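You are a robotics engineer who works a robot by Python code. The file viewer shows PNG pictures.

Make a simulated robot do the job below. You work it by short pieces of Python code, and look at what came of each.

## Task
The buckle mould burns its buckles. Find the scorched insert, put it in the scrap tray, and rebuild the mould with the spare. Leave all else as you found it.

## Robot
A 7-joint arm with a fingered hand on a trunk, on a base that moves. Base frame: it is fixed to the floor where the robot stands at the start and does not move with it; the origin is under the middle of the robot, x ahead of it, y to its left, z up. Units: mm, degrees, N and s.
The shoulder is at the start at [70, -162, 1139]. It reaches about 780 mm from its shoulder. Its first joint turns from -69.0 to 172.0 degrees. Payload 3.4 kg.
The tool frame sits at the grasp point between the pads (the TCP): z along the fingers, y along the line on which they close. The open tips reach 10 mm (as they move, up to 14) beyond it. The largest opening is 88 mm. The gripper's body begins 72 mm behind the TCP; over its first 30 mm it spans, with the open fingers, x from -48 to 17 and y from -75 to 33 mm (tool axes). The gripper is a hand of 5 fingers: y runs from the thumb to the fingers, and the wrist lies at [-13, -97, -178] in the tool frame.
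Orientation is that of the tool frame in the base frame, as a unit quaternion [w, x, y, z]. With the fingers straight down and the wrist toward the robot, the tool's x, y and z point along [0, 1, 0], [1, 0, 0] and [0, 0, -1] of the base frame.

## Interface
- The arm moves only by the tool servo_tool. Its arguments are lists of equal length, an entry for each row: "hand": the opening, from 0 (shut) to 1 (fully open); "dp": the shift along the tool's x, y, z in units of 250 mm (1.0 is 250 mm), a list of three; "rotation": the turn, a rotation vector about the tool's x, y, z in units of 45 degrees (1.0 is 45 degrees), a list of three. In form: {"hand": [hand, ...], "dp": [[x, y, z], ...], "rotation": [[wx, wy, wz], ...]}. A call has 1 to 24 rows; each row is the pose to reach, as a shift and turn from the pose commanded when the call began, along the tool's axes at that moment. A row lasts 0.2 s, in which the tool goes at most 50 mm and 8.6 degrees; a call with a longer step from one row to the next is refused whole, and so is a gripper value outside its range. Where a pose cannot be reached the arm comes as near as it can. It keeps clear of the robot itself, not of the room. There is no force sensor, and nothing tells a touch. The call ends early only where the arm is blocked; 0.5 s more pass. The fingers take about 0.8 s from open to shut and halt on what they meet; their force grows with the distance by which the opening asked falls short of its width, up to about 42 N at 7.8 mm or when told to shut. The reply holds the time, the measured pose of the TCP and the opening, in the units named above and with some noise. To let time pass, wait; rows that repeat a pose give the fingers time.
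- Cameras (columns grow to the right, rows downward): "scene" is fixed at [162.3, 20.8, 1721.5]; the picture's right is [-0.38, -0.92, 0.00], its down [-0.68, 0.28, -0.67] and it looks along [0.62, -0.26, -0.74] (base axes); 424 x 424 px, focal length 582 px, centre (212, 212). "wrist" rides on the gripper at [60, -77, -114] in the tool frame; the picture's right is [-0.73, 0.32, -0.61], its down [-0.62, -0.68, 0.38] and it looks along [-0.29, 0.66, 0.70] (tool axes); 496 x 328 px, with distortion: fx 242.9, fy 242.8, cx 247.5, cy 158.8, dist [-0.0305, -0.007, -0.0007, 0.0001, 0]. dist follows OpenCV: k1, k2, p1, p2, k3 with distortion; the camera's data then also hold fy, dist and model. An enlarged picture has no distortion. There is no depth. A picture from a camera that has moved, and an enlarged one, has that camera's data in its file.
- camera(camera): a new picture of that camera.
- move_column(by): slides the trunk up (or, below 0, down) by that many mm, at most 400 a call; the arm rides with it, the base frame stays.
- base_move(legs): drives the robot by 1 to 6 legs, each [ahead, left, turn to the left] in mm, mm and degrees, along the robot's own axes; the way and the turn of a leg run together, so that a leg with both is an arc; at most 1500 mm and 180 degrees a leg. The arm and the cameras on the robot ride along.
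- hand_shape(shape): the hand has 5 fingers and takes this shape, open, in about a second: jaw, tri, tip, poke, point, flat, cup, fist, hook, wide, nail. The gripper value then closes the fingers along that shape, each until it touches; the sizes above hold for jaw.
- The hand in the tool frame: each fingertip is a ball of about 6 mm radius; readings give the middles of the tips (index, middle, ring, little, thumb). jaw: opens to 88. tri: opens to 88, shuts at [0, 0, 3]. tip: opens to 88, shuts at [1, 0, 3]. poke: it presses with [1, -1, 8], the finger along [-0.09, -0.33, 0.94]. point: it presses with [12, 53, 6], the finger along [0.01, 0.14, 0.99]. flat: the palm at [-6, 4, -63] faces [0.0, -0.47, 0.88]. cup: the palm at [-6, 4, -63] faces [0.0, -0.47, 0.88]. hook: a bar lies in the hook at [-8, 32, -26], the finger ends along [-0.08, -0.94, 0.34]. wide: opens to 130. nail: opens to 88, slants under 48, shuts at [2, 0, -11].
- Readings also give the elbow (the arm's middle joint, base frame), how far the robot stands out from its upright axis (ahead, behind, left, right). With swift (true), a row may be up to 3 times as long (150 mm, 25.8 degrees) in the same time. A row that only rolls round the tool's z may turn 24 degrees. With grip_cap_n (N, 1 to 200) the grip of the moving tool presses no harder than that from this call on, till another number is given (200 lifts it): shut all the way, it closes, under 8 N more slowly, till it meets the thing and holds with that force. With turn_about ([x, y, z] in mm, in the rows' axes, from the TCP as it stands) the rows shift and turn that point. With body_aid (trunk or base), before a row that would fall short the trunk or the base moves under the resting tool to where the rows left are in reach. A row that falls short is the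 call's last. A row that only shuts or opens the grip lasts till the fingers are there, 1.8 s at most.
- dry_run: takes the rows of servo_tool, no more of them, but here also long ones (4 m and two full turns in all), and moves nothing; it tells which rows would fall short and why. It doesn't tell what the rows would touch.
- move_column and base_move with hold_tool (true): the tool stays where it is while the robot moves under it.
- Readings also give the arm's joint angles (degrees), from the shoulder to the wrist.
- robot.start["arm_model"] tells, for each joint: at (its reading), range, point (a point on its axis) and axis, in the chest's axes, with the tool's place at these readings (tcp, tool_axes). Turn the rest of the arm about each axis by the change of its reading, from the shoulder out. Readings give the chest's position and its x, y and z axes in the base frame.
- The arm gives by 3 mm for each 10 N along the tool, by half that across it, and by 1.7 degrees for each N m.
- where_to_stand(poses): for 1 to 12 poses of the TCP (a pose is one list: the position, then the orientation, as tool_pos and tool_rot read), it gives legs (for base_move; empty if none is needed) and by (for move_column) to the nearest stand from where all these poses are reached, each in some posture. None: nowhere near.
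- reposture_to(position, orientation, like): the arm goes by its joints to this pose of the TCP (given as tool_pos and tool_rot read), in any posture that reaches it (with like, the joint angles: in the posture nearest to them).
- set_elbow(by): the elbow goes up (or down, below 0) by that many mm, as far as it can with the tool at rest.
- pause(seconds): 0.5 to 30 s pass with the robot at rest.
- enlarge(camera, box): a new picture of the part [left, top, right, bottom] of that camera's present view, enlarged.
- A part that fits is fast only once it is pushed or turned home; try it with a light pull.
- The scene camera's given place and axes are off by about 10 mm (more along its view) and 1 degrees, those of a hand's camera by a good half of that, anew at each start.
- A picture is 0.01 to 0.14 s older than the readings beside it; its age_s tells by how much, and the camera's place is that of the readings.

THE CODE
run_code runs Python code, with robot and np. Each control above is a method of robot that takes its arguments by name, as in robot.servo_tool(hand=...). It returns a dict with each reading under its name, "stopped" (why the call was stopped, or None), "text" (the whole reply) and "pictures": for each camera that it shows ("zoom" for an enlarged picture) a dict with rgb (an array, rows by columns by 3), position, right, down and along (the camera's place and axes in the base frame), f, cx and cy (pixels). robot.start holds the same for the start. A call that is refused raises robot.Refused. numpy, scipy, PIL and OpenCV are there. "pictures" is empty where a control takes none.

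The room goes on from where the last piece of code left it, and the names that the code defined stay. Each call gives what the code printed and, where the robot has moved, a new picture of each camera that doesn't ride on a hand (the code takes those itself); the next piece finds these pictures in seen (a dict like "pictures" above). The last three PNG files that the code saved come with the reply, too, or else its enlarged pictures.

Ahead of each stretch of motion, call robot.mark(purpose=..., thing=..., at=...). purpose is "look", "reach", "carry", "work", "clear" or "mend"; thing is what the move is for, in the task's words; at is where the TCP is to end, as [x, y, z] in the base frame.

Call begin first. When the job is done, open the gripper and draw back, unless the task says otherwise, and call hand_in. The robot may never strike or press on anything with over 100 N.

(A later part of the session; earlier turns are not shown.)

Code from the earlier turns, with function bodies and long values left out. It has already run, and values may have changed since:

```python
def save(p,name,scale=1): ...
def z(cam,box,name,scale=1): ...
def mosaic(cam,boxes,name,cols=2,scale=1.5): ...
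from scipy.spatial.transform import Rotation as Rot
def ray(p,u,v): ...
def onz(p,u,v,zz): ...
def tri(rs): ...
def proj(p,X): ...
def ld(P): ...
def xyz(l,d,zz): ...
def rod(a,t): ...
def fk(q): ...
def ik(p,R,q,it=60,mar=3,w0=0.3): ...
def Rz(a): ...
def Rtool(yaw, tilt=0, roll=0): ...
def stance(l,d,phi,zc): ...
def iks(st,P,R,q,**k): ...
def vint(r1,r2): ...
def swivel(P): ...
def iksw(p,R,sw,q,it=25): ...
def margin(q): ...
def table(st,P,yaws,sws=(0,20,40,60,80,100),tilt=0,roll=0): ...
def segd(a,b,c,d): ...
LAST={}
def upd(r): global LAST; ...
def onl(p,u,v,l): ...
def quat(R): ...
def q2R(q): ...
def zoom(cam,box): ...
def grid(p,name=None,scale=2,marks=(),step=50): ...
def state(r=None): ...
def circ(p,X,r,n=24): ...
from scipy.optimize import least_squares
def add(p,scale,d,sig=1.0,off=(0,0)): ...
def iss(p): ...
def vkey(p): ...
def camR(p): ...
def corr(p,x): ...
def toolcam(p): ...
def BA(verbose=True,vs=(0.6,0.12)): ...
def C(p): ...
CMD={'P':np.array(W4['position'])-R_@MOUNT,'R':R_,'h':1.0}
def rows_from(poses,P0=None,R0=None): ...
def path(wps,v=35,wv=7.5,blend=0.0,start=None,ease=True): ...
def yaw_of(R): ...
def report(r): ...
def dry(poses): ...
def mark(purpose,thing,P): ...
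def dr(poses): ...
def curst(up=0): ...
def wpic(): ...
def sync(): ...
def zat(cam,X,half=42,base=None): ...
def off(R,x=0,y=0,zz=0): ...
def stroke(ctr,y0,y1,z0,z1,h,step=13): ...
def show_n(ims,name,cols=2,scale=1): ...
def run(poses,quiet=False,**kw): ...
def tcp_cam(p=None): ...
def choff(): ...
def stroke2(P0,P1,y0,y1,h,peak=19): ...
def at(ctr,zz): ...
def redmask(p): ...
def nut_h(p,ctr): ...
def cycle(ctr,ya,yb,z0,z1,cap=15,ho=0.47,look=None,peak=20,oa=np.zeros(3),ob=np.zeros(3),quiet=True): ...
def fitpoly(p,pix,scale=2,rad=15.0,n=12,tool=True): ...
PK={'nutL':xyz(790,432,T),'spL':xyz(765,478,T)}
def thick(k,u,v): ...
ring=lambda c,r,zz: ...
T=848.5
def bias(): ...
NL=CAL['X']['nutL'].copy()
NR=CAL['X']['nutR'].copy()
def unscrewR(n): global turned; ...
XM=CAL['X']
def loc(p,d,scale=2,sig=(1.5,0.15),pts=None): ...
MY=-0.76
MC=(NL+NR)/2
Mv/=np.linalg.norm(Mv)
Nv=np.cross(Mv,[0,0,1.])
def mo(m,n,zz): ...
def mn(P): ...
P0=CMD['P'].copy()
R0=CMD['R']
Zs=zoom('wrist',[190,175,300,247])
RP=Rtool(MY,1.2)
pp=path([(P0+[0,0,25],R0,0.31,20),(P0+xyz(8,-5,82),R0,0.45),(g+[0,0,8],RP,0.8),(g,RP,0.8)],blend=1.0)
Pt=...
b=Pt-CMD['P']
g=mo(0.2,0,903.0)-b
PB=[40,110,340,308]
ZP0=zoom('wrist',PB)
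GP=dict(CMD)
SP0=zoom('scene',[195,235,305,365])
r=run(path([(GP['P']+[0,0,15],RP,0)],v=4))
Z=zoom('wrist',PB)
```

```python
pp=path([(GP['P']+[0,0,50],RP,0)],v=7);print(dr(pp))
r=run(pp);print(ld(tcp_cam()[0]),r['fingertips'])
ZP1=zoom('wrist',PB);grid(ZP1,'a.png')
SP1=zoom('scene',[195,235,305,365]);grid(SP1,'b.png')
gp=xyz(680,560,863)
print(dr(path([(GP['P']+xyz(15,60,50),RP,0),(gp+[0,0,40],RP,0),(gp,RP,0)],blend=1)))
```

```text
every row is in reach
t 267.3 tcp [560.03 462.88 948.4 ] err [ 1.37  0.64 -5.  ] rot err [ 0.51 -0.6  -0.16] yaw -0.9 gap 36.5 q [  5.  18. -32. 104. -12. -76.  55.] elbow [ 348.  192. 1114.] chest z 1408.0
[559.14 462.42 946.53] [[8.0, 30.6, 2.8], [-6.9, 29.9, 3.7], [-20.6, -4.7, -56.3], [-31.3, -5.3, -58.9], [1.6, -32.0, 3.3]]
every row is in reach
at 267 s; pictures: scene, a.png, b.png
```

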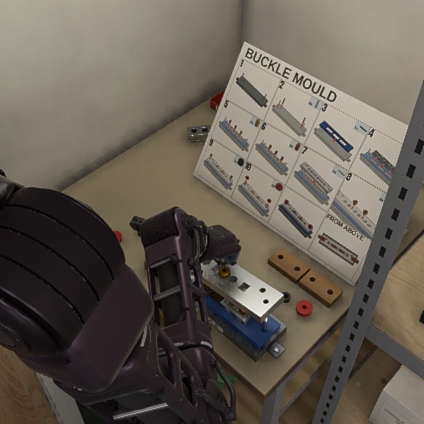

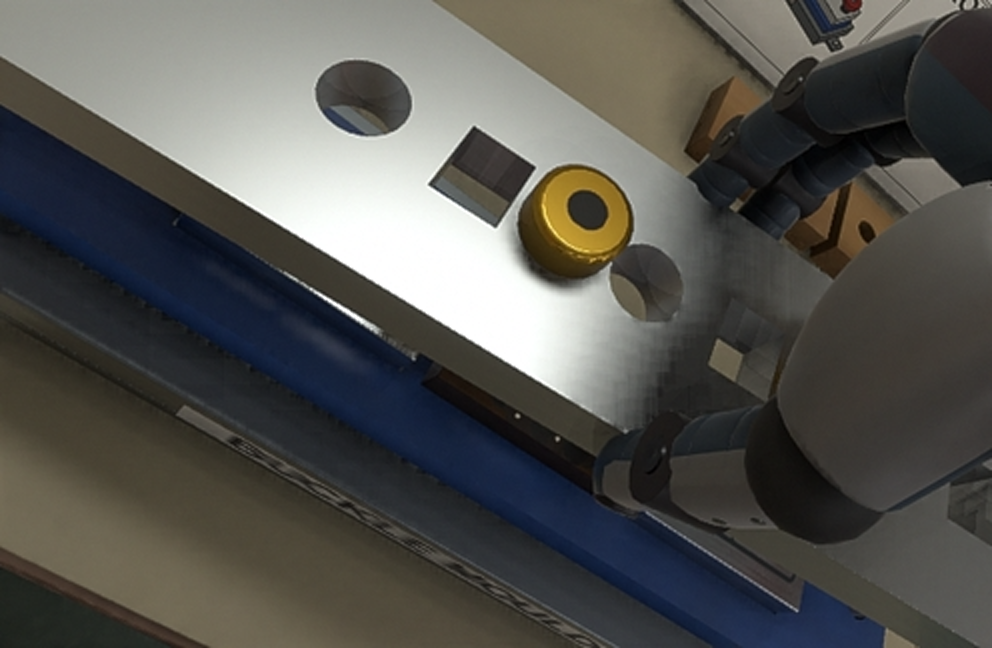

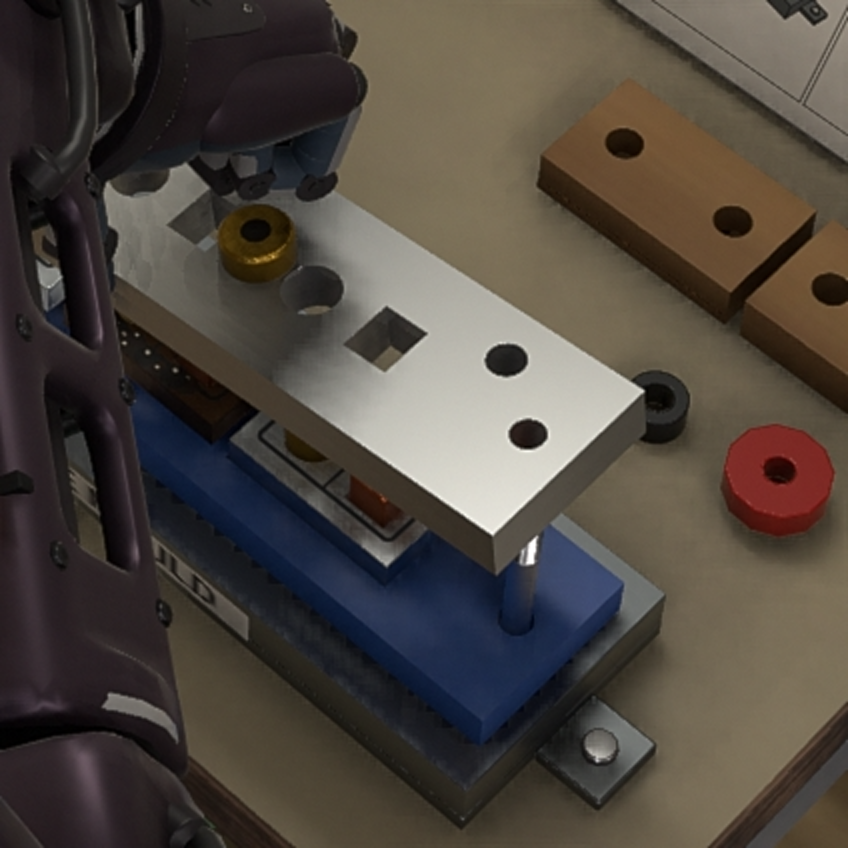

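```python
PL={k:XM[k].copy() for k in ('rh1','s1FL','s1FR','bu1','bu2','s2FL','s2BL','s3FL','s3FR','s3BL','s3BR','plFL','plFR','plBR','dowL','dowR')}
PL['s1BL']=PL['s1FL']+15.95*Nv;PL['s1BR']=PL['s1FR']+15.95*Nv;PL['hR']=at(NR,906.7);PL['hL']=at(NL,906.7);PL['plBL']=PL['plFL']+56*Nv
PL['s2FR']=PL['s2FL']-14*Mv;PL['s2BR']=PL['s2BL']-14*Mv
PL['rh2']=mo(12.3,0,906.7);PL['rh3']=mo(-49.8,0,906.7)
MAX=np.array([Mv,Nv,[0,0,1.]]).T   # (left, back, up): a left-handed triple, used for read-out only
def rigid(model,obs,ctr,x0=None,prior=None):
    def Tf(x,X): return ctr+x[:3]+Rot.from_rotvec(np.radians(x[3:])).as_matrix()@(X-ctr)
    def f(x):
        r=[]
        for p,sc,d in obs:
            q=C(p);r+=[proj(q,Tf(x,model[k]))-[(u+.5)/sc-.5,(v+.5)/sc-.5] for k,(u,v) in d.items()]
        r=np.ravel(r)
        return r if prior is None else np.r_[r,(x-prior[0])/prior[1]]
    s=least_squares(f,np.zeros(6) if x0 is None else x0)
    return s.x,(lambda X:Tf(s.x,np.array(X))),np.abs(s.fun).max()
def plate(obs):
    x,Tf,e=rigid(PL,obs,mo(0,0,900))
    print('plate shift(m,n,z)',MAX.T@x[:3],'rot about (m,n,z)',MAX.T@x[3:],'res %.1f'%e,'| L hole bottom',mn(Tf(at(NL,890.7))),'R hole bottom',mn(Tf(at(NR,890.7))))
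    return x,Tf
ow=(ZP1,2,{'rh1':(363,98),'s1FL':(429,184),'s1FR':(497,227),'s1BL':(473,125),'s1BR':(536,168),'bu1':(587,210),'s2FL':(708,362)})
os_=(SP1,2,{'s3FL':(345,342),'s3FR':(385,372),'s3BL':(386,306),'s3BR':(427,335),'dowR':(506,360),'hR':(528,434),'plFR':(495,535),'plBR':(645,392),'bu2':(255,230)})
plate([ow]);plate([ow,os_]);print(mn(NL),mn(NR))
Z=wpic();grid(Z,'a.png');grid(zoom('wrist',[0,0,200,132]),'b.png')
```

```text
plate shift(m,n,z) [ 2.43  0.93 39.21] rot about (m,n,z) [-0.36 -6.74  0.87] res 0.9 | L hole bottom [121.57  -0.8  915.76] R hole bottom [-118.9     2.79  944.19]
plate shift(m,n,z) [ 2.47  0.42 39.81] rot about (m,n,z) [-0.03 -7.41  0.32] res 1.0 | L hole bottom [121.34  -0.23 914.97] R hole bottom [-118.8     1.09  946.2 ]
[121.08  -0.   931.51] [-121.08    0.    931.45]
at 267 s; pictures: a.png, b.png
```

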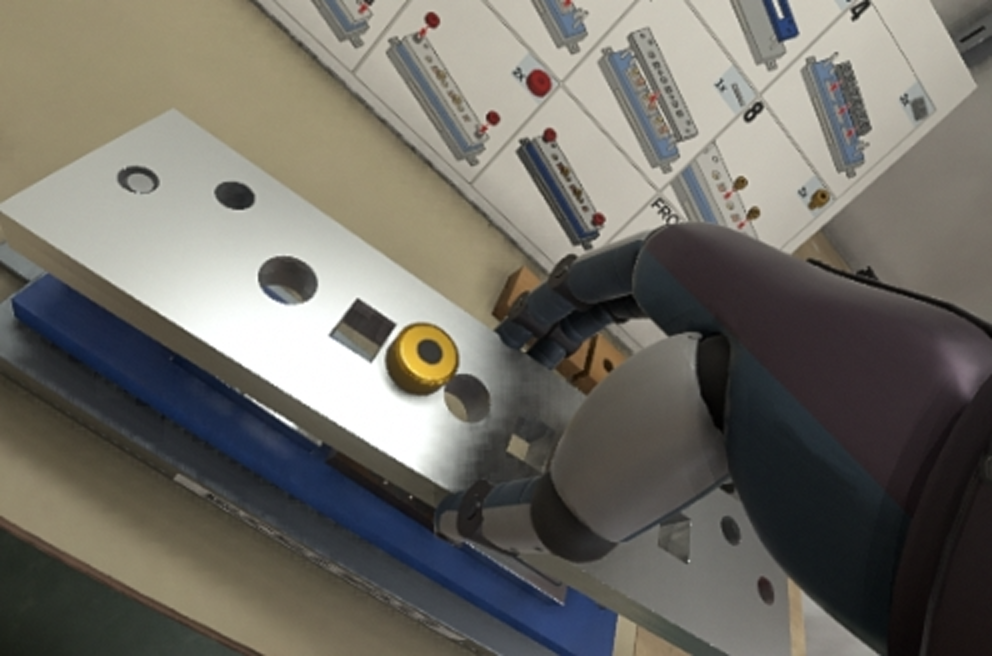

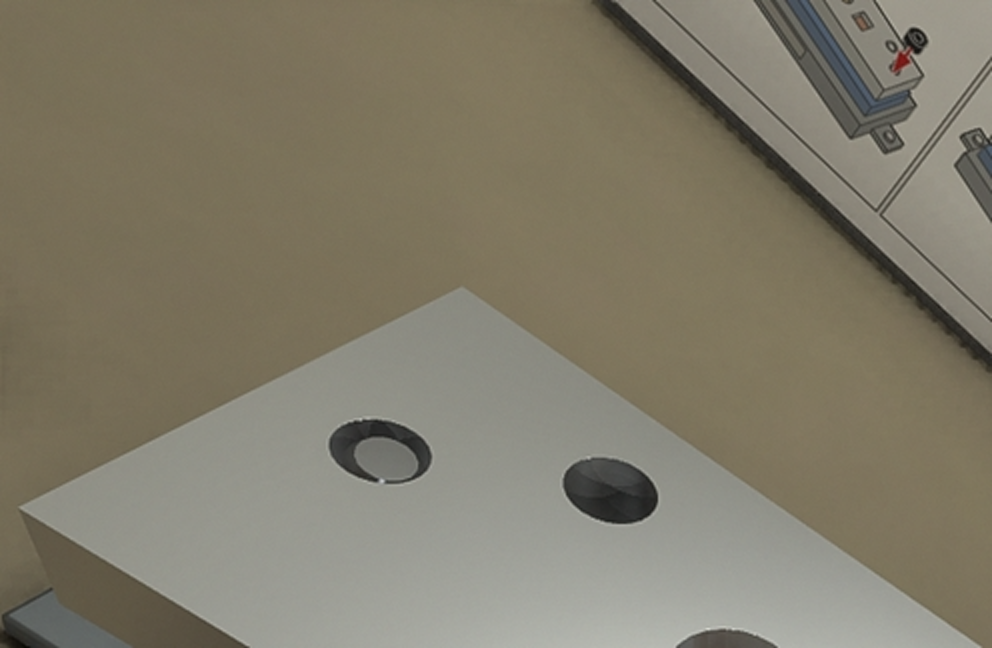

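```python
def rollm(R,a): return Rot.from_rotvec(np.cross(Mv,[0,0,1.])*np.radians(a)).as_matrix()@R   # a>0: left end up
mark('mend','top plate',CMD['P']-[0,0,6])
P1=GP['P']+[0,0,43.5]+1.2*Mv
r=run(path([(P1,rollm(RP,1.0),0,3),(P1-0.3*Mv,rollm(RP,4.5),0)],wv=1.2),grip_cap_n=42);print(ld(tcp_cam()[0]),r['fingertips'])
PB2=[0,40,360,278]
def plmarks(p,Tf): return [proj(C(p),Tf(PL[k])) for k in PL]
Z=zoom('wrist',PB2);grid(Z,'a.png')
S=zoom('scene',[195,235,305,365]);grid(S,'b.png')
```

```text
t 268.8 tcp [560.03 461.36 946.2 ] err [ 0.47 -0.89 -0.7 ] rot err [ 0.03 -0.41  0.14] yaw -0.7 gap 33.1 q [  4.  19. -30. 104. -10. -71.  56.] elbow [ 341.  188. 1113.] chest z 1407.6
[557.06 461.74 946.53] [[9.7, 29.2, 4.0], [-11.4, 29.6, 2.6], [-20.8, -3.1, -55.2], [-31.3, -5.3, -58.9], [-0.3, -31.2, 3.7]]
at 269 s; pictures: scene, a.png, b.png
```

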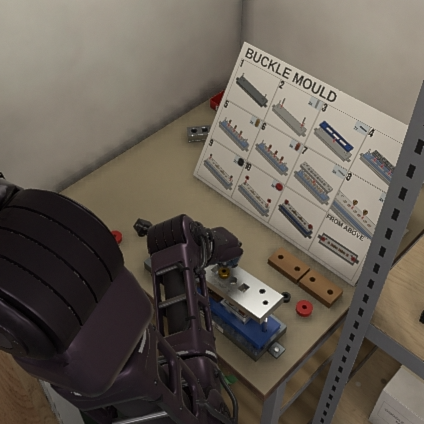

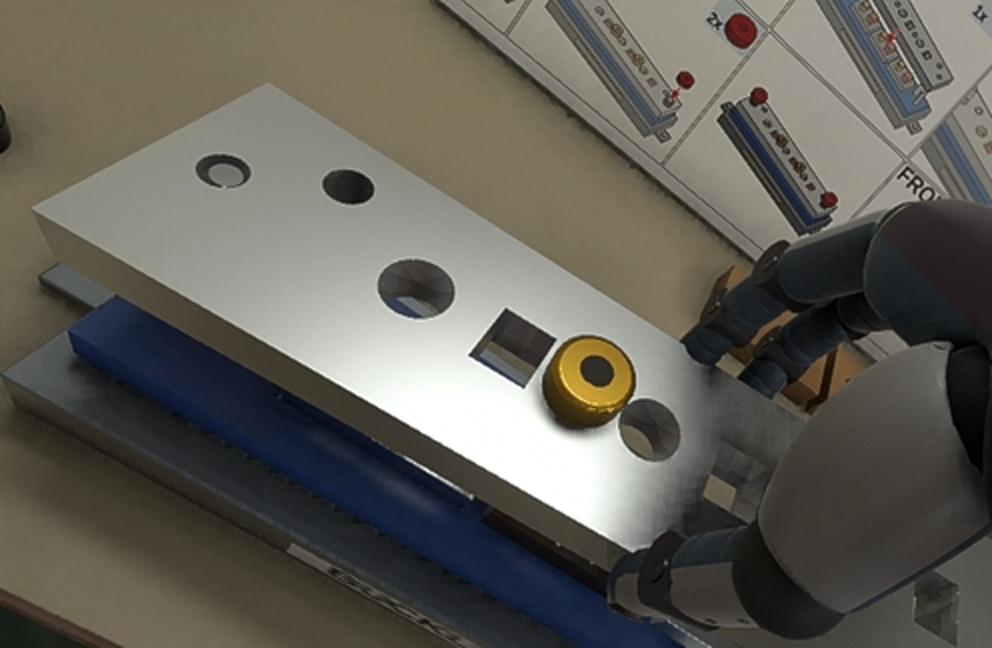

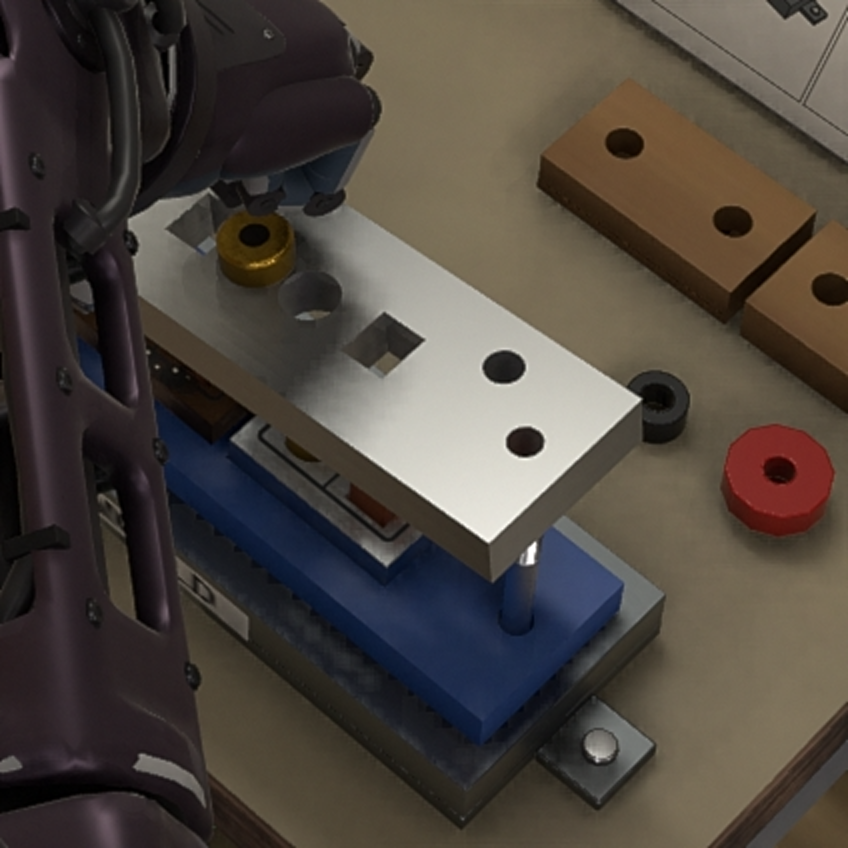

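```python
ow=(Z,2,{'rh1':(416,289),'s1FL':(469,355),'s1FR':(523,388),'s1BL':(504,307),'s1BR':(557,341),'bu1':(597,371),'plFL':(32,208),'plBL':(268,83),'hL':(223,171),'dowL':(349,187)})
os_=(S,2,{'s3FL':(343,348),'s3FR':(383,378),'s3BL':(384,312),'s3BR':(425,342),'dowR':(504,367),'hR':(525,441),'plFR':(491,543),'plBR':(642,400),'bu2':(254,235)})
plate([ow]);x,Tf=plate([ow,os_])
print('stud in view',proj(C(Z),XM['studL'])*2+.5, 'baFL',proj(C(Z),XM['baFL'])*2+.5)
u,v=proj(C(wpic()),XM['studL']);Zh=zoom('wrist',[u-25,v-16.5,u+25,v+16.5]);grid(Zh,'a.png')
P,R=tcp_cam();print([mn(P+R@np.array(t))-mn(Tf(mo(0,0,898.7))) for t in np.array(LAST['fingertips'])[[0,1,4]]])
```

```text
plate shift(m,n,z) [ 0.1  -1.09 39.75] rot about (m,n,z) [-0.41 -7.31 -0.36] res 0.9 | L hole bottom [119.02  -0.21 915.12] R hole bottom [-121.17   -1.85  945.93]
plate shift(m,n,z) [ 0.2  -1.61 41.44] rot about (m,n,z) [-0.46 -8.12 -0.52] res 1.4 | L hole bottom [118.75  -0.39 915.15] R hole bottom [-120.97   -2.7   949.33]
stud in view [224.38 170.27] baFL [  0.24 369.62]
[array([ 9.98, 30.54,  3.7 ]), array([-11.16,  30.95,   3.62]), array([ -0.06, -29.83,   1.98])]
at 269 s; pictures: a.png
```

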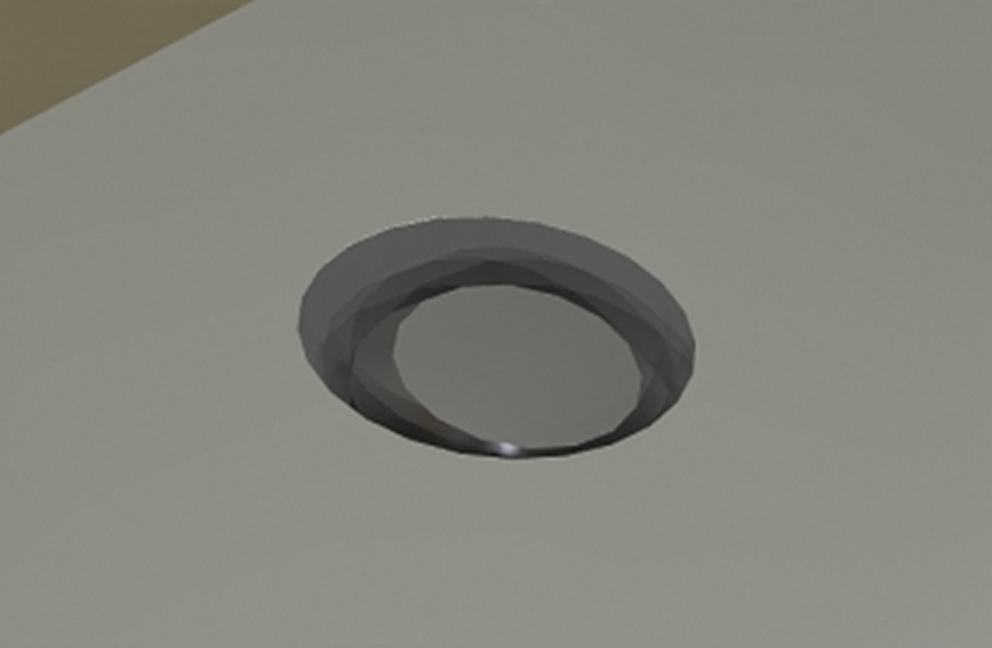

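```python
P1=CMD['P'].copy()
P2=P1-[0,0,7]-0.6*Mv+0.8*Nv
r=run(path([(P2,rollm(RP,7),0)],v=2,wv=1.0));print(ld(tcp_cam()[0]),r['fingertips'])
Z=zoom('wrist',PB2);grid(Z,'a.png')
S=zoom('scene',[195,235,305,365]);grid(S,'b.png')
```

```text
t 270.4 tcp [557.9  464.03 940.5 ] err [-1.05  0.98  0.6 ] rot err [-0.12 -0.25 -0.41] yaw -1.3 gap 42.6 q [  3.  20. -30. 104.  -8. -68.  58.] elbow [ 331.  186. 1118.] chest z 1406.5
[558.22 464.42 940.14] [[9.2, 29.0, 3.0], [-7.2, 30.0, 2.7], [-20.8, -3.1, -55.2], [-31.3, -5.3, -58.9], [0.4, -31.5, 2.8]]
at 270 s; pictures: scene, a.png, b.png
```

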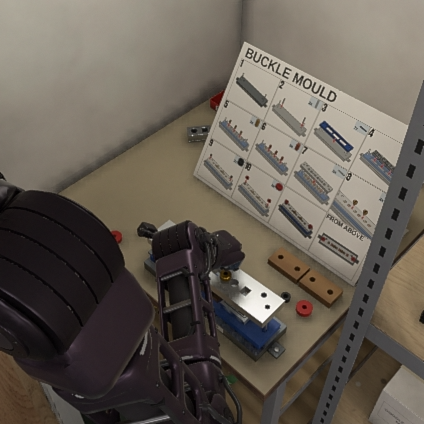

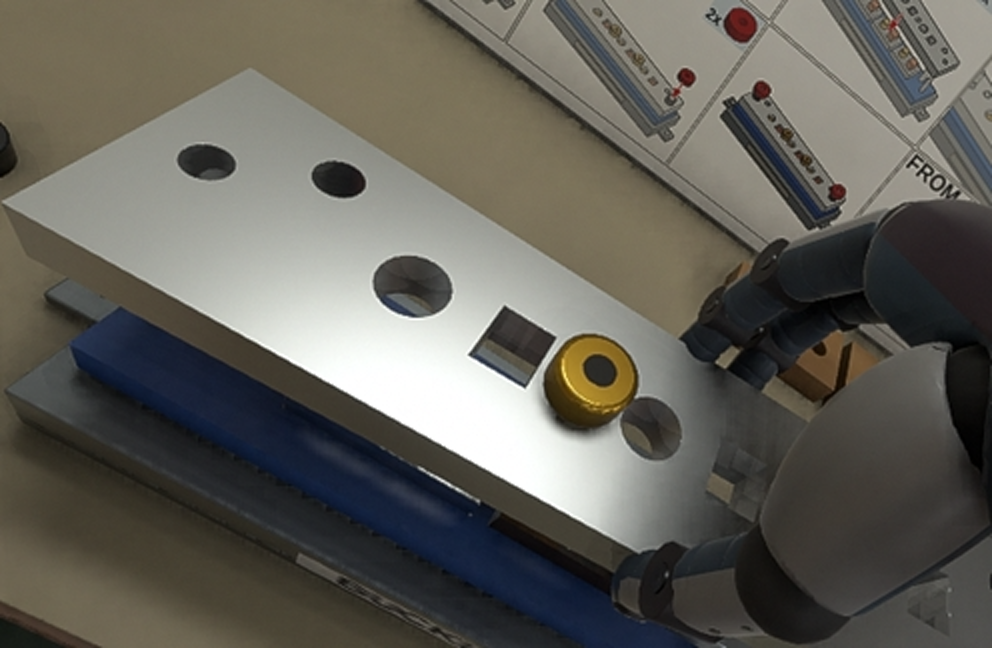

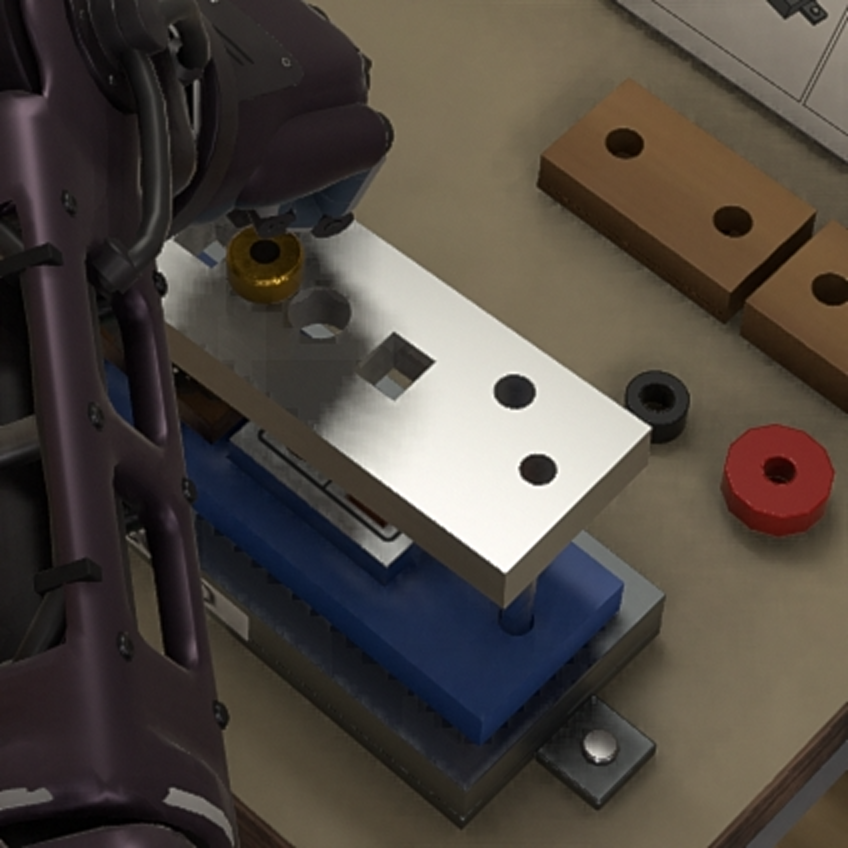

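```python
loc(Z,{'baFL':(6,392)})
ow=(Z,2,{'rh1':(413,286),'s1FL':(469,354),'s1FR':(524,387),'s1BL':(503,305),'s1BR':(556,339),'bu1':(600,369),'plFL':(2,202),'plBL':(250,68),'hL':(206,162),'dowL':(339,179)})
os_=(S,2,{'s3FL':(356,368),'s3FR':(395,400),'s3BL':(396,332),'s3BR':(436,362),'dowR':(515,391),'hR':(538,469),'plFR':(504,572),'plBR':(651,429),'bu2':(264,251)})
plate([ow]);x,Tf=plate([ow,os_])
print('stud in view',proj(C(Z),XM['studL'])*2+.5)
```

```text
loc: shift [-0.36 -0.32 -0.23] rot [-0.01  0.   -0.01] res 0.1 tcp [557.83 464.07 939.9 ] bias [-1.11  1.02  0.  ]
plate shift(m,n,z) [ 1.66  1.75 33.52] rot about (m,n,z) [ 0.04 -2.17  1.2 ] res 1.1 | L hole bottom [122.27  -0.78 919.64] R hole bottom [-119.66    4.28  928.82]
plate shift(m,n,z) [ 1.65  1.47 34.19] rot about (m,n,z) [-0.   -2.51  1.06] res 1.7 | L hole bottom [122.19  -0.77 919.6 ] R hole bottom [-119.7     3.72  930.2 ]
stud in view [218.19 180.17]
at 270 s; pictures: none, as the robot has not moved
```

```python
P1=CMD['P'].copy()
P2=P1+[0,0,7]-0.7*Mv-0.6*Nv
r=run(path([(P2,rollm(RP,10.5),0)],v=1.6,wv=0.8));print(ld(tcp_cam()[0]),r['fingertips'])
Z=zoom('wrist',PB2);grid(Z,'a.png')
S=zoom('scene',[195,235,305,365]);grid(S,'b.png')
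```

```text
t 272.1 tcp [557.76 462.34 948.5 ] err [-0.5 -0.1  1.6] rot err [-0.16 -0.25  0.14] yaw -0.8 gap 41.8 q [  2.  22. -29. 106.  -5. -65.  58.] elbow [ 324.  183. 1118.] chest z 1406.5
[556.49 463.77 946.84] [[9.5, 29.3, 3.4], [-7.0, 29.1, 3.6], [-20.8, -3.1, -55.2], [-31.3, -5.3, -58.9], [0.2, -33.1, 3.4]]
at 272 s; pictures: scene, a.png, b.png
```

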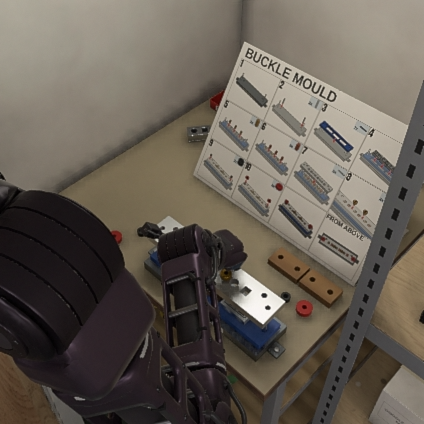

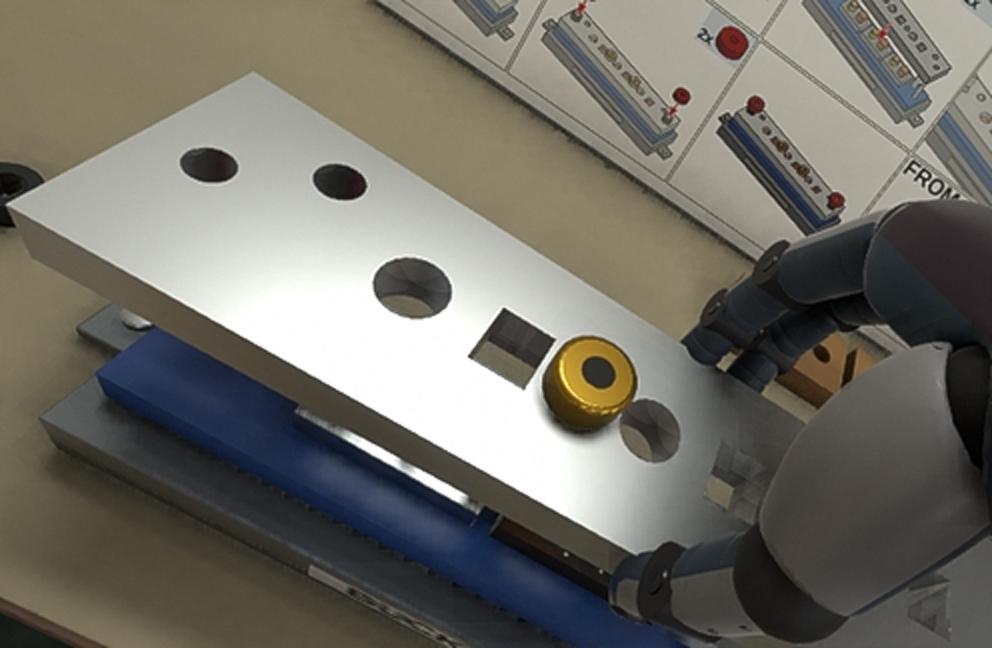

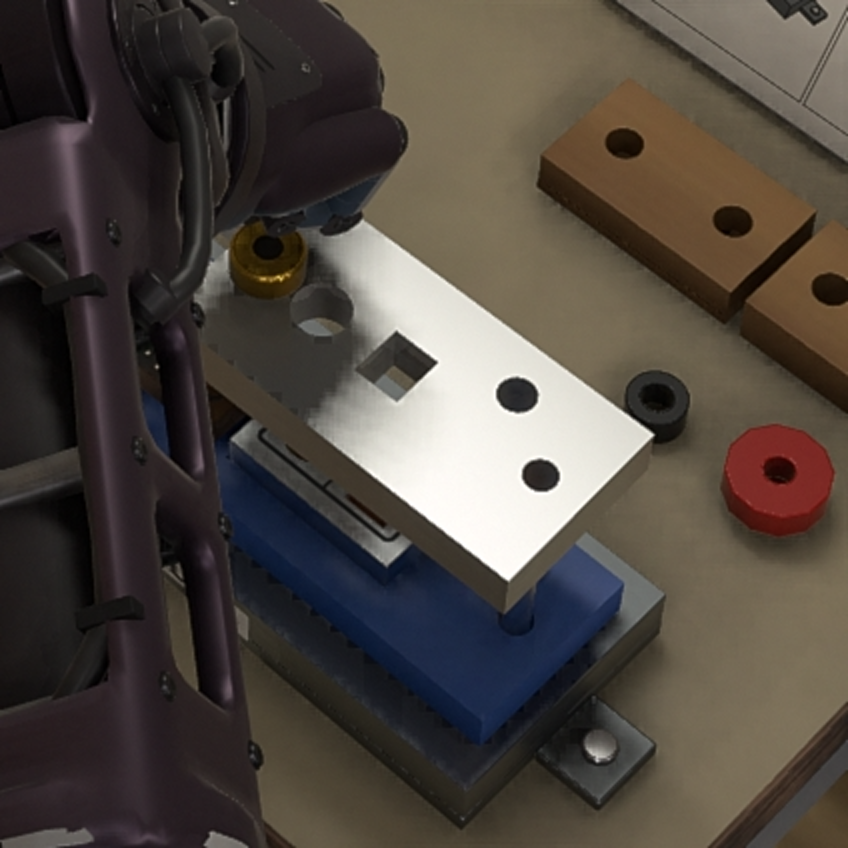

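```python
RC=rollm(RP,9.8);P1=CMD['P'].copy()
gp=xyz(680,563,872)
mark('carry','top plate',gp-[0,0,8])
r=run(path([(P1+[0,0,13],RC,0)],v=5));print(ld(tcp_cam()[0]))
Z=zoom('wrist',PB2);grid(Z,'a.png')
pp=path([(P1+xyz(25,70,13),RC,0),(xyz(672,561,945),RC,0),(gp+[0,0,15],RC,0,18),(gp,RC,0,8)],v=22,blend=1.5);print(dr(pp))
assert abs(r['tool_pos'][2]-CMD['P'][2])<2.5
r=run(pp);print(ld(tcp_cam()[0]),r['fingertips'])
Z=zoom('wrist',PB2);grid(Z,'b.png')
S=zoom('scene',[120,180,305,365]);grid(S,'c.png')
```

```text
t 273.6 tcp [558.4  463.38 960.  ] err [0.14 0.94 0.1 ] rot err [0.1  0.28 0.16] yaw -0.8 gap 42.1 q [  3.  22. -28. 108.  -4. -68.  57.] elbow [ 323.  186. 1117.] chest z 1406.5
[557.25 464.05 959.6 ]
every row is in reach
t 277.0 tcp [680.92 564.23 872.2 ] err [0.92 1.23 0.2 ] rot err [ 0.06 -0.08  0.15] yaw -0.8 gap 35.2 q [ 31.  -0. -37.  44. -13. -40.  67.] elbow [ 482.  286. 1153.] chest z 1407.1
[678.54 565.5  870.78] [[5.7, 27.9, 3.3], [-8.0, 28.9, 4.1], [-20.8, -3.1, -55.2], [-31.3, -5.3, -58.9], [-3.6, -32.7, 2.3]]
at 277 s; pictures: scene, a.png, b.png, c.png
```

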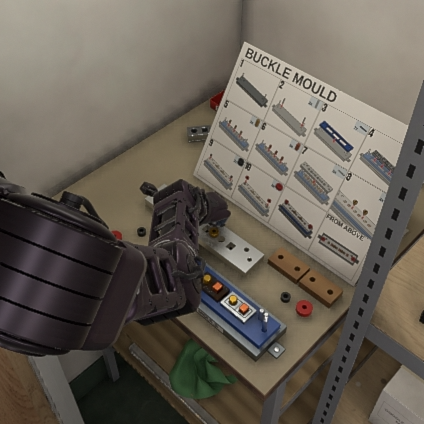

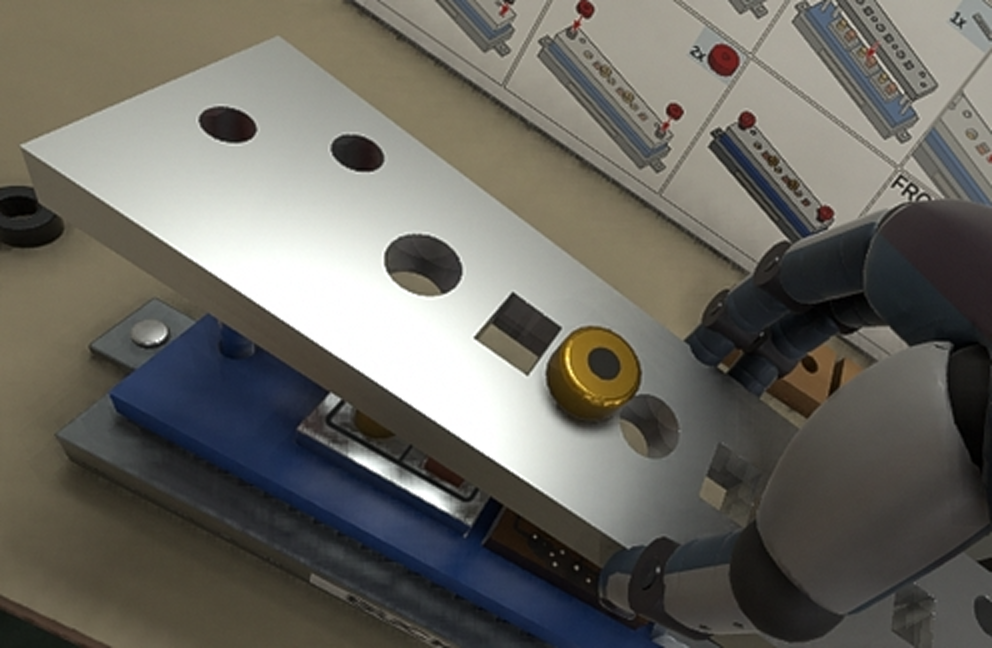

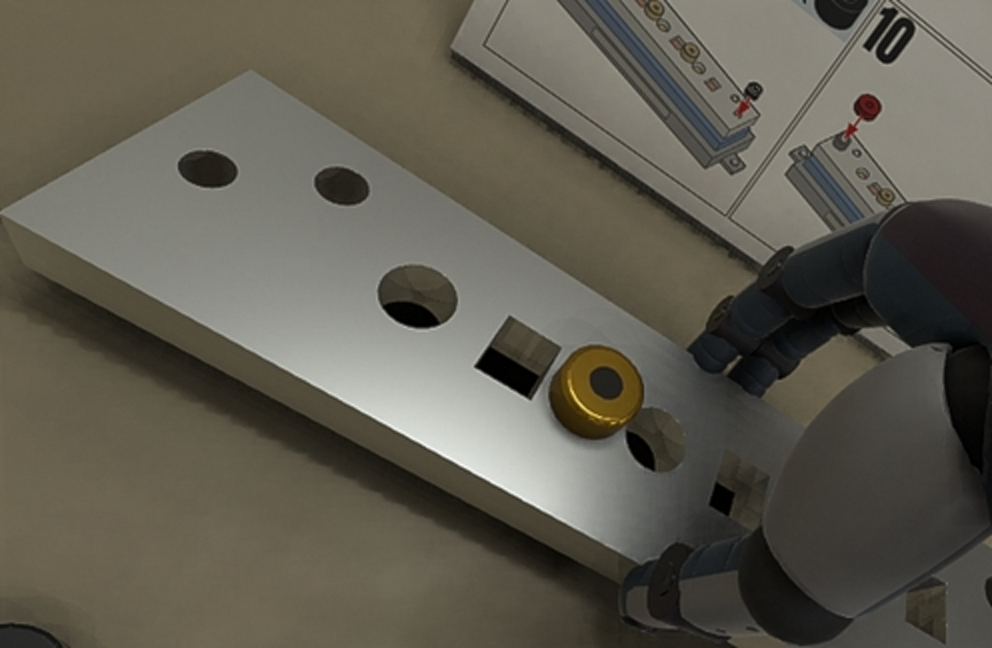

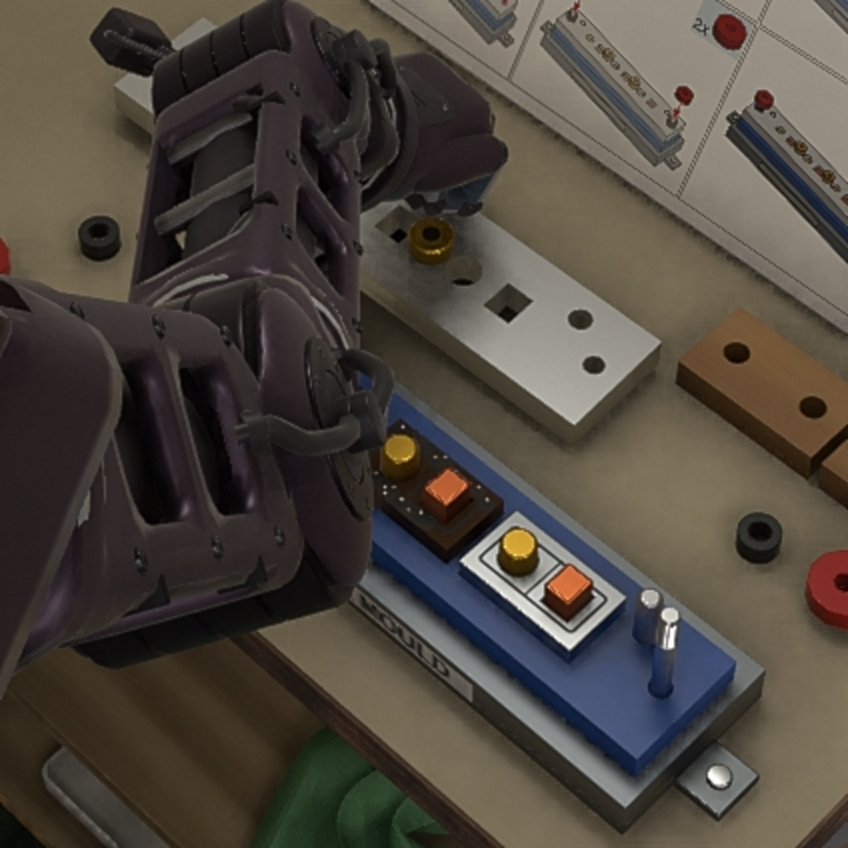

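```python
def plate(obs,x0=None):
    x,Tf,e=rigid(PL,obs,mo(0,0,900),x0=x0)
    print('plate shift(m,n,z)',MAX.T@x[:3],'rot about (m,n,z)',MAX.T@x[3:],'res %.1f'%e,'| L hole bottom',mn(Tf(at(NL,890.7))),'R hole bottom',mn(Tf(at(NR,890.7))))
    return x,Tf
x0=np.r_[xyz(123,100,-38),0,0,0]
ow=(Z,2,{'rh1':(418,296),'s1FL':(475,367),'s1FR':(531,399),'s1BL':(509,316),'bu1':(604,382),'plFL':(0,212),'plBL':(251,69),'hL':(208,169),'dowL':(342,186)})
os_=(S,2,{'s3FL':(485,302),'s3FR':(509,322),'s3BL':(510,283),'s3BR':(533,301),'dowR':(581,319),'hR':(594,365),'plFR':(572,424),'plBR':(660,341),'bu2':(431,234)})
plate([ow],x0);x,Tf=plate([ow,os_],x0)
P,R=tcp_cam();print([mn(P+R@np.array(t))-mn(Tf(mo(0,0,898.7))) for t in np.array(LAST['fingertips'])[[0,1,4]]])
```

```text
plate shift(m,n,z) [121.97 100.92 -37.91] rot about (m,n,z) [-0.61  2.63  2.45] res 0.8 | L hole bottom [243.24  95.82 858.33] R hole bottom [  1.55 106.21 847.27]
plate shift(m,n,z) [121.62  98.44 -34.15] rot about (m,n,z) [-1.51  0.87  1.21] res 1.6 | L hole bottom [242.8   96.09 858.35] R hole bottom [  0.72 101.27 854.75]
[array([ 7.39, 31.28,  4.53]), array([-5.98, 32.35,  1.46]), array([ -1.93, -29.29,   2.67])]
at 277 s; pictures: none, as the robot has not moved
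```

```python
r=run(path([(CMD['P']-[0,0,6.0],CMD['R'],0)],v=3));print(ld(tcp_cam()[0]),r['fingertips'])
Z=zoom('wrist',PB2);grid(Z,'a.png')
S=zoom('scene',[120,180,305,365]);grid(S,'b.png')
```

```text
t 278.2 tcp [679.2  563.92 865.9 ] err [-0.8   0.92 -0.1 ] rot err [ 0.08 -0.19  0.16] yaw -0.8 gap 35.2 q [ 32.  -1. -37.  41. -14. -39.  67.] elbow [ 484.  285. 1158.] chest z 1407.2
[678.29 564.47 865.44] [[5.7, 27.9, 3.3], [-8.0, 28.9, 4.1], [-20.8, -3.1, -55.2], [-31.3, -5.3, -58.9], [-1.6, -32.9, 2.6]]
at 278 s; pictures: scene, a.png, b.png
```

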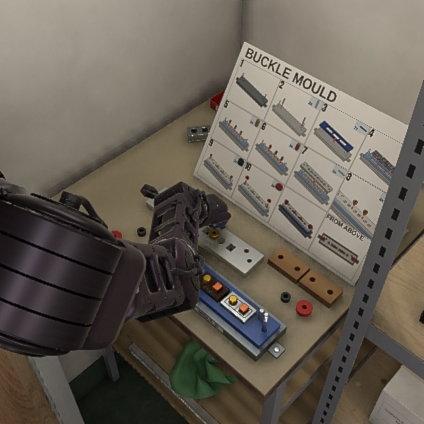

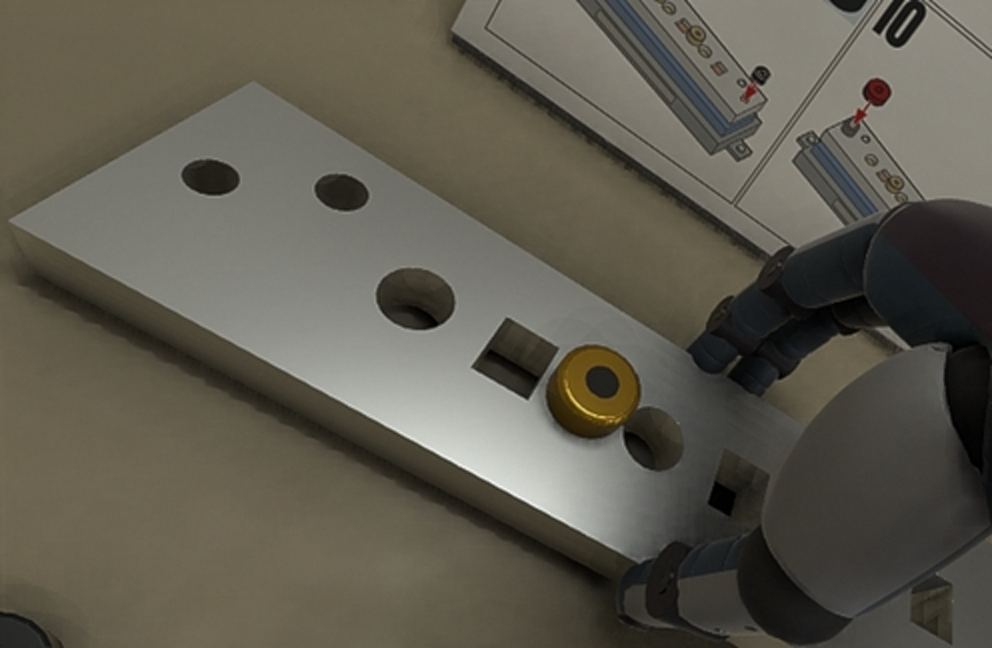

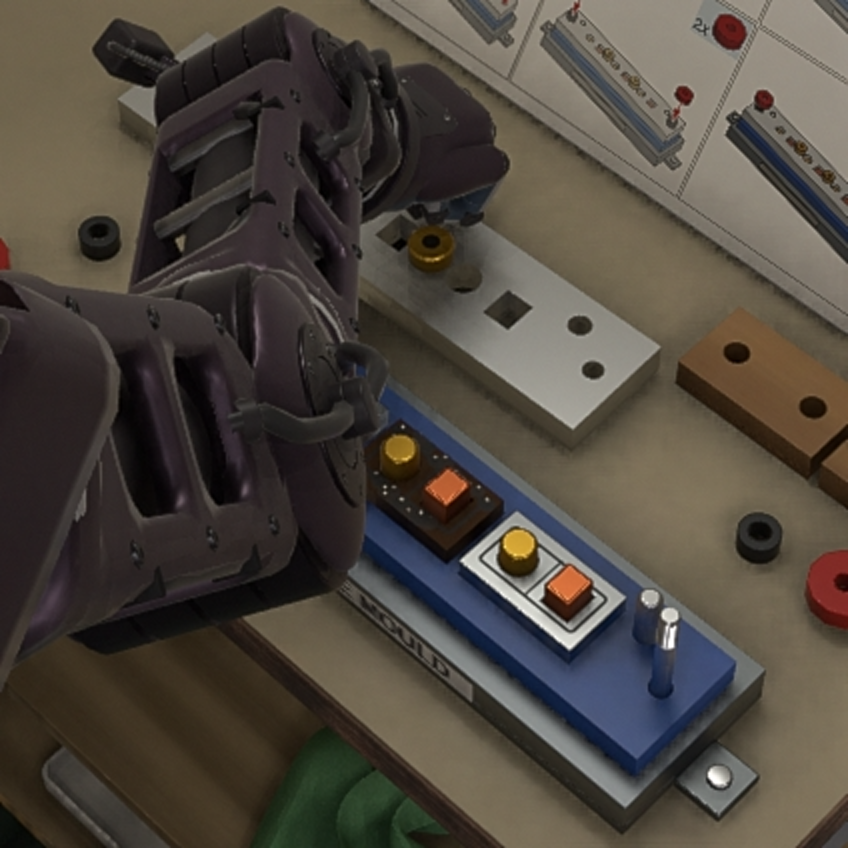

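```python
r=run(path([(CMD['P']-[0,0,1.8],CMD['R'],0)],v=2));print(ld(tcp_cam()[0]))
Za=zoom('wrist',PB2)
P0=CMD['P'].copy();R0=CMD['R']
mark('clear','top plate',P0+[0,0,60])
r=run([(P0,R0,0.76)]);
ZPK=zoom('wrist',PB2);show_n([Za,ZPK],'a.png',scale=1.5)
g=mo(-12.4,0,945)
mark('reach','square core of the scorched insert',mo(-12.4,0,900))
pp=path([(P0+[0,0,35],R0,0.76,20),(P0+xyz(-25,-15,85),Rtool(0,0),0.7),(g,Rtool(MY),0.5)],blend=1.2);print(dr(pp))
r=run(pp);print(ld(tcp_cam()[0]))
r=upd(robot.hand_shape(shape='tip'));CMD['h']=1.0;report(r);print(r['fingertips'])
Z=zoom('wrist',[60,120,340,305]);grid(Z,'b.png')
S=zoom('scene',[120,180,305,365]);grid(S,'c.png')
```

```text
t 278.6 tcp [679.2  563.92 865.7 ] err [-0.8   0.92  1.5 ] rot err [ 0.08 -0.19  0.16] yaw -0.8 gap 35.4 q [ 32.  -1. -37.  41. -14. -39.  67.] elbow [ 484.  285. 1158.] chest z 1407.2
[678.27 564.47 865.24]
t 280.0 tcp [679.89 561.82 863.5 ] err [-0.11 -1.18 -0.7 ] rot err [ 0.08 -0.19  0.16] yaw -0.8 gap 68.0 q [ 32.  -1. -37.  40. -14. -38.  68.] elbow [ 486.  284. 1157.] chest z 1407.6
every row is in reach
t 282.3 tcp [543.9  463.64 946.4 ] err [-0.74  1.73  1.4 ] rot err [ 0.02 -0.11  0.09] yaw -0.7 gap 43.3 q [  7.  24. -36. 104.  -8. -76.  59.] elbow [ 324.  208. 1121.] chest z 1407.0
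[542.44 464.1  945.87]
t 283.2 tcp [544.08 463.72 946.5 ] err [-0.55  1.81  1.5 ] rot err [ 0.02 -0.11  0.09] yaw -0.7 gap 80.9 q [  7.  24. -36. 104.  -8. -76.  59.] elbow [ 324.  208. 1121.] chest z 1407.0
[[1.0, 49.0, 1.8], [-7.1, -3.0, -36.2], [-21.0, -5.9, -47.0], [-30.3, -7.3, -51.8], [-0.8, -49.6, 0.8]]
at 285 s; pictures: scene, a.png, b.png, c.png
```

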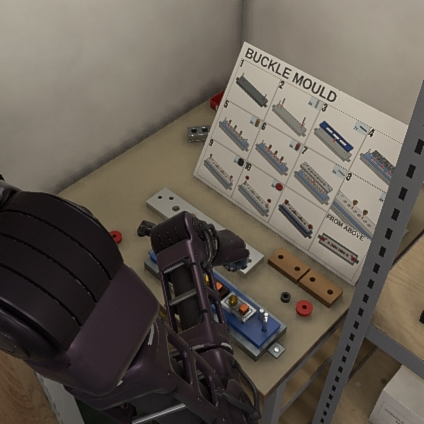

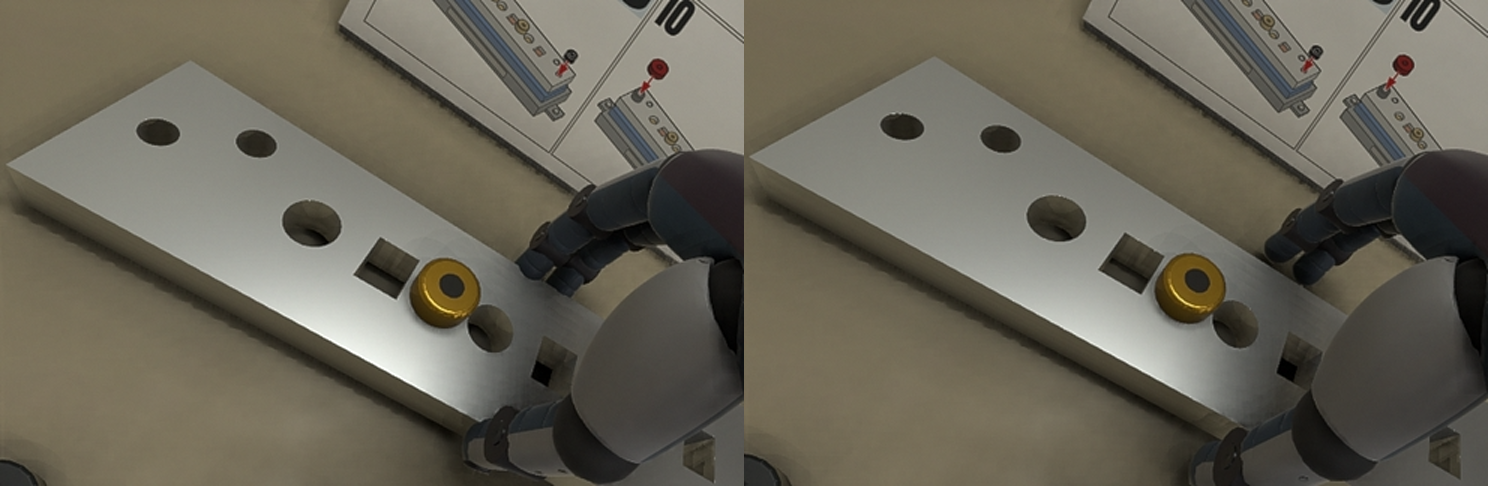

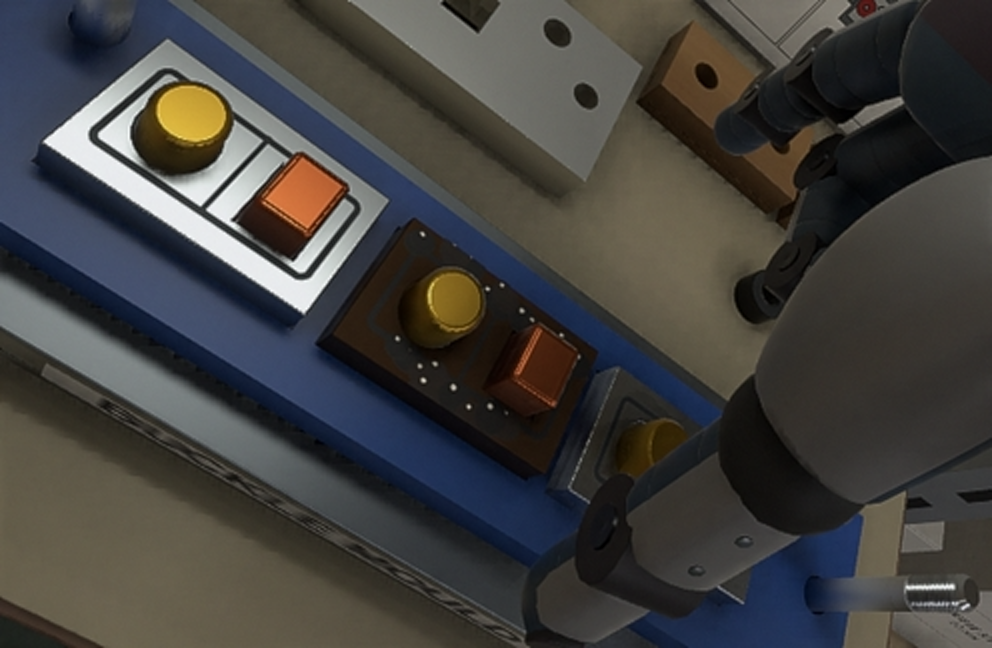

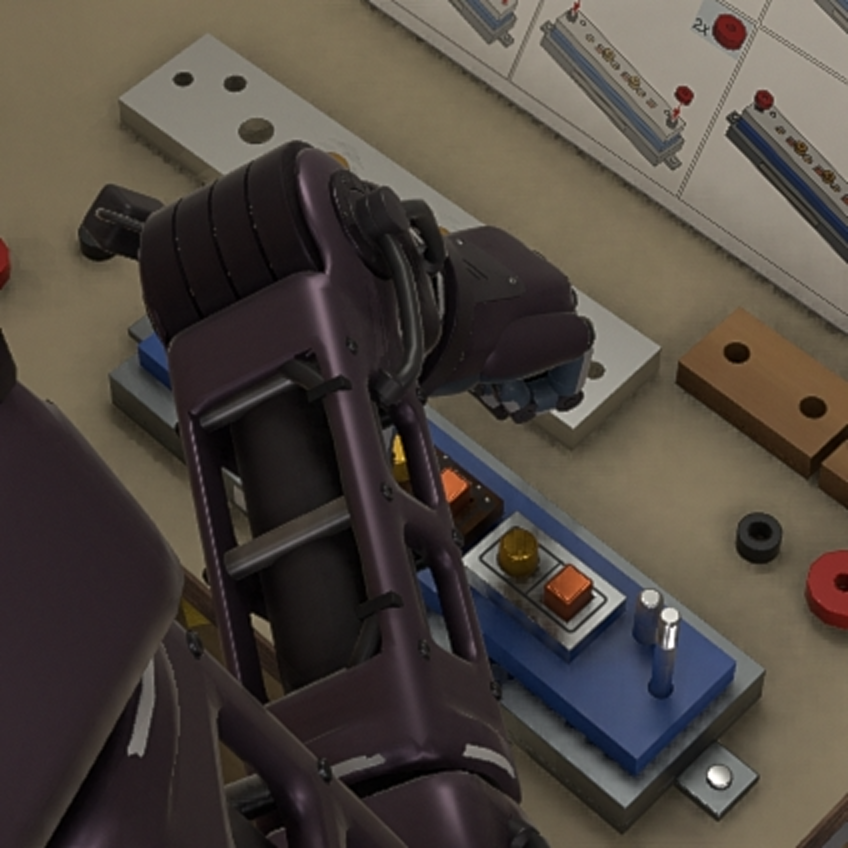

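```python
Z1=zoom('wrist',[140,170,250,242]);Z1=zoom('wrist',[135,175,250,265]);grid(Z1,'a.png')
Z0=zoom('wrist',[60,125,190,215]);grid(Z0,'b.png')
ZR=zoom('wrist',[230,240,350,320]);grid(ZR,'c.png')
```

```text
at 288 s; pictures: a.png, b.png, c.png
```

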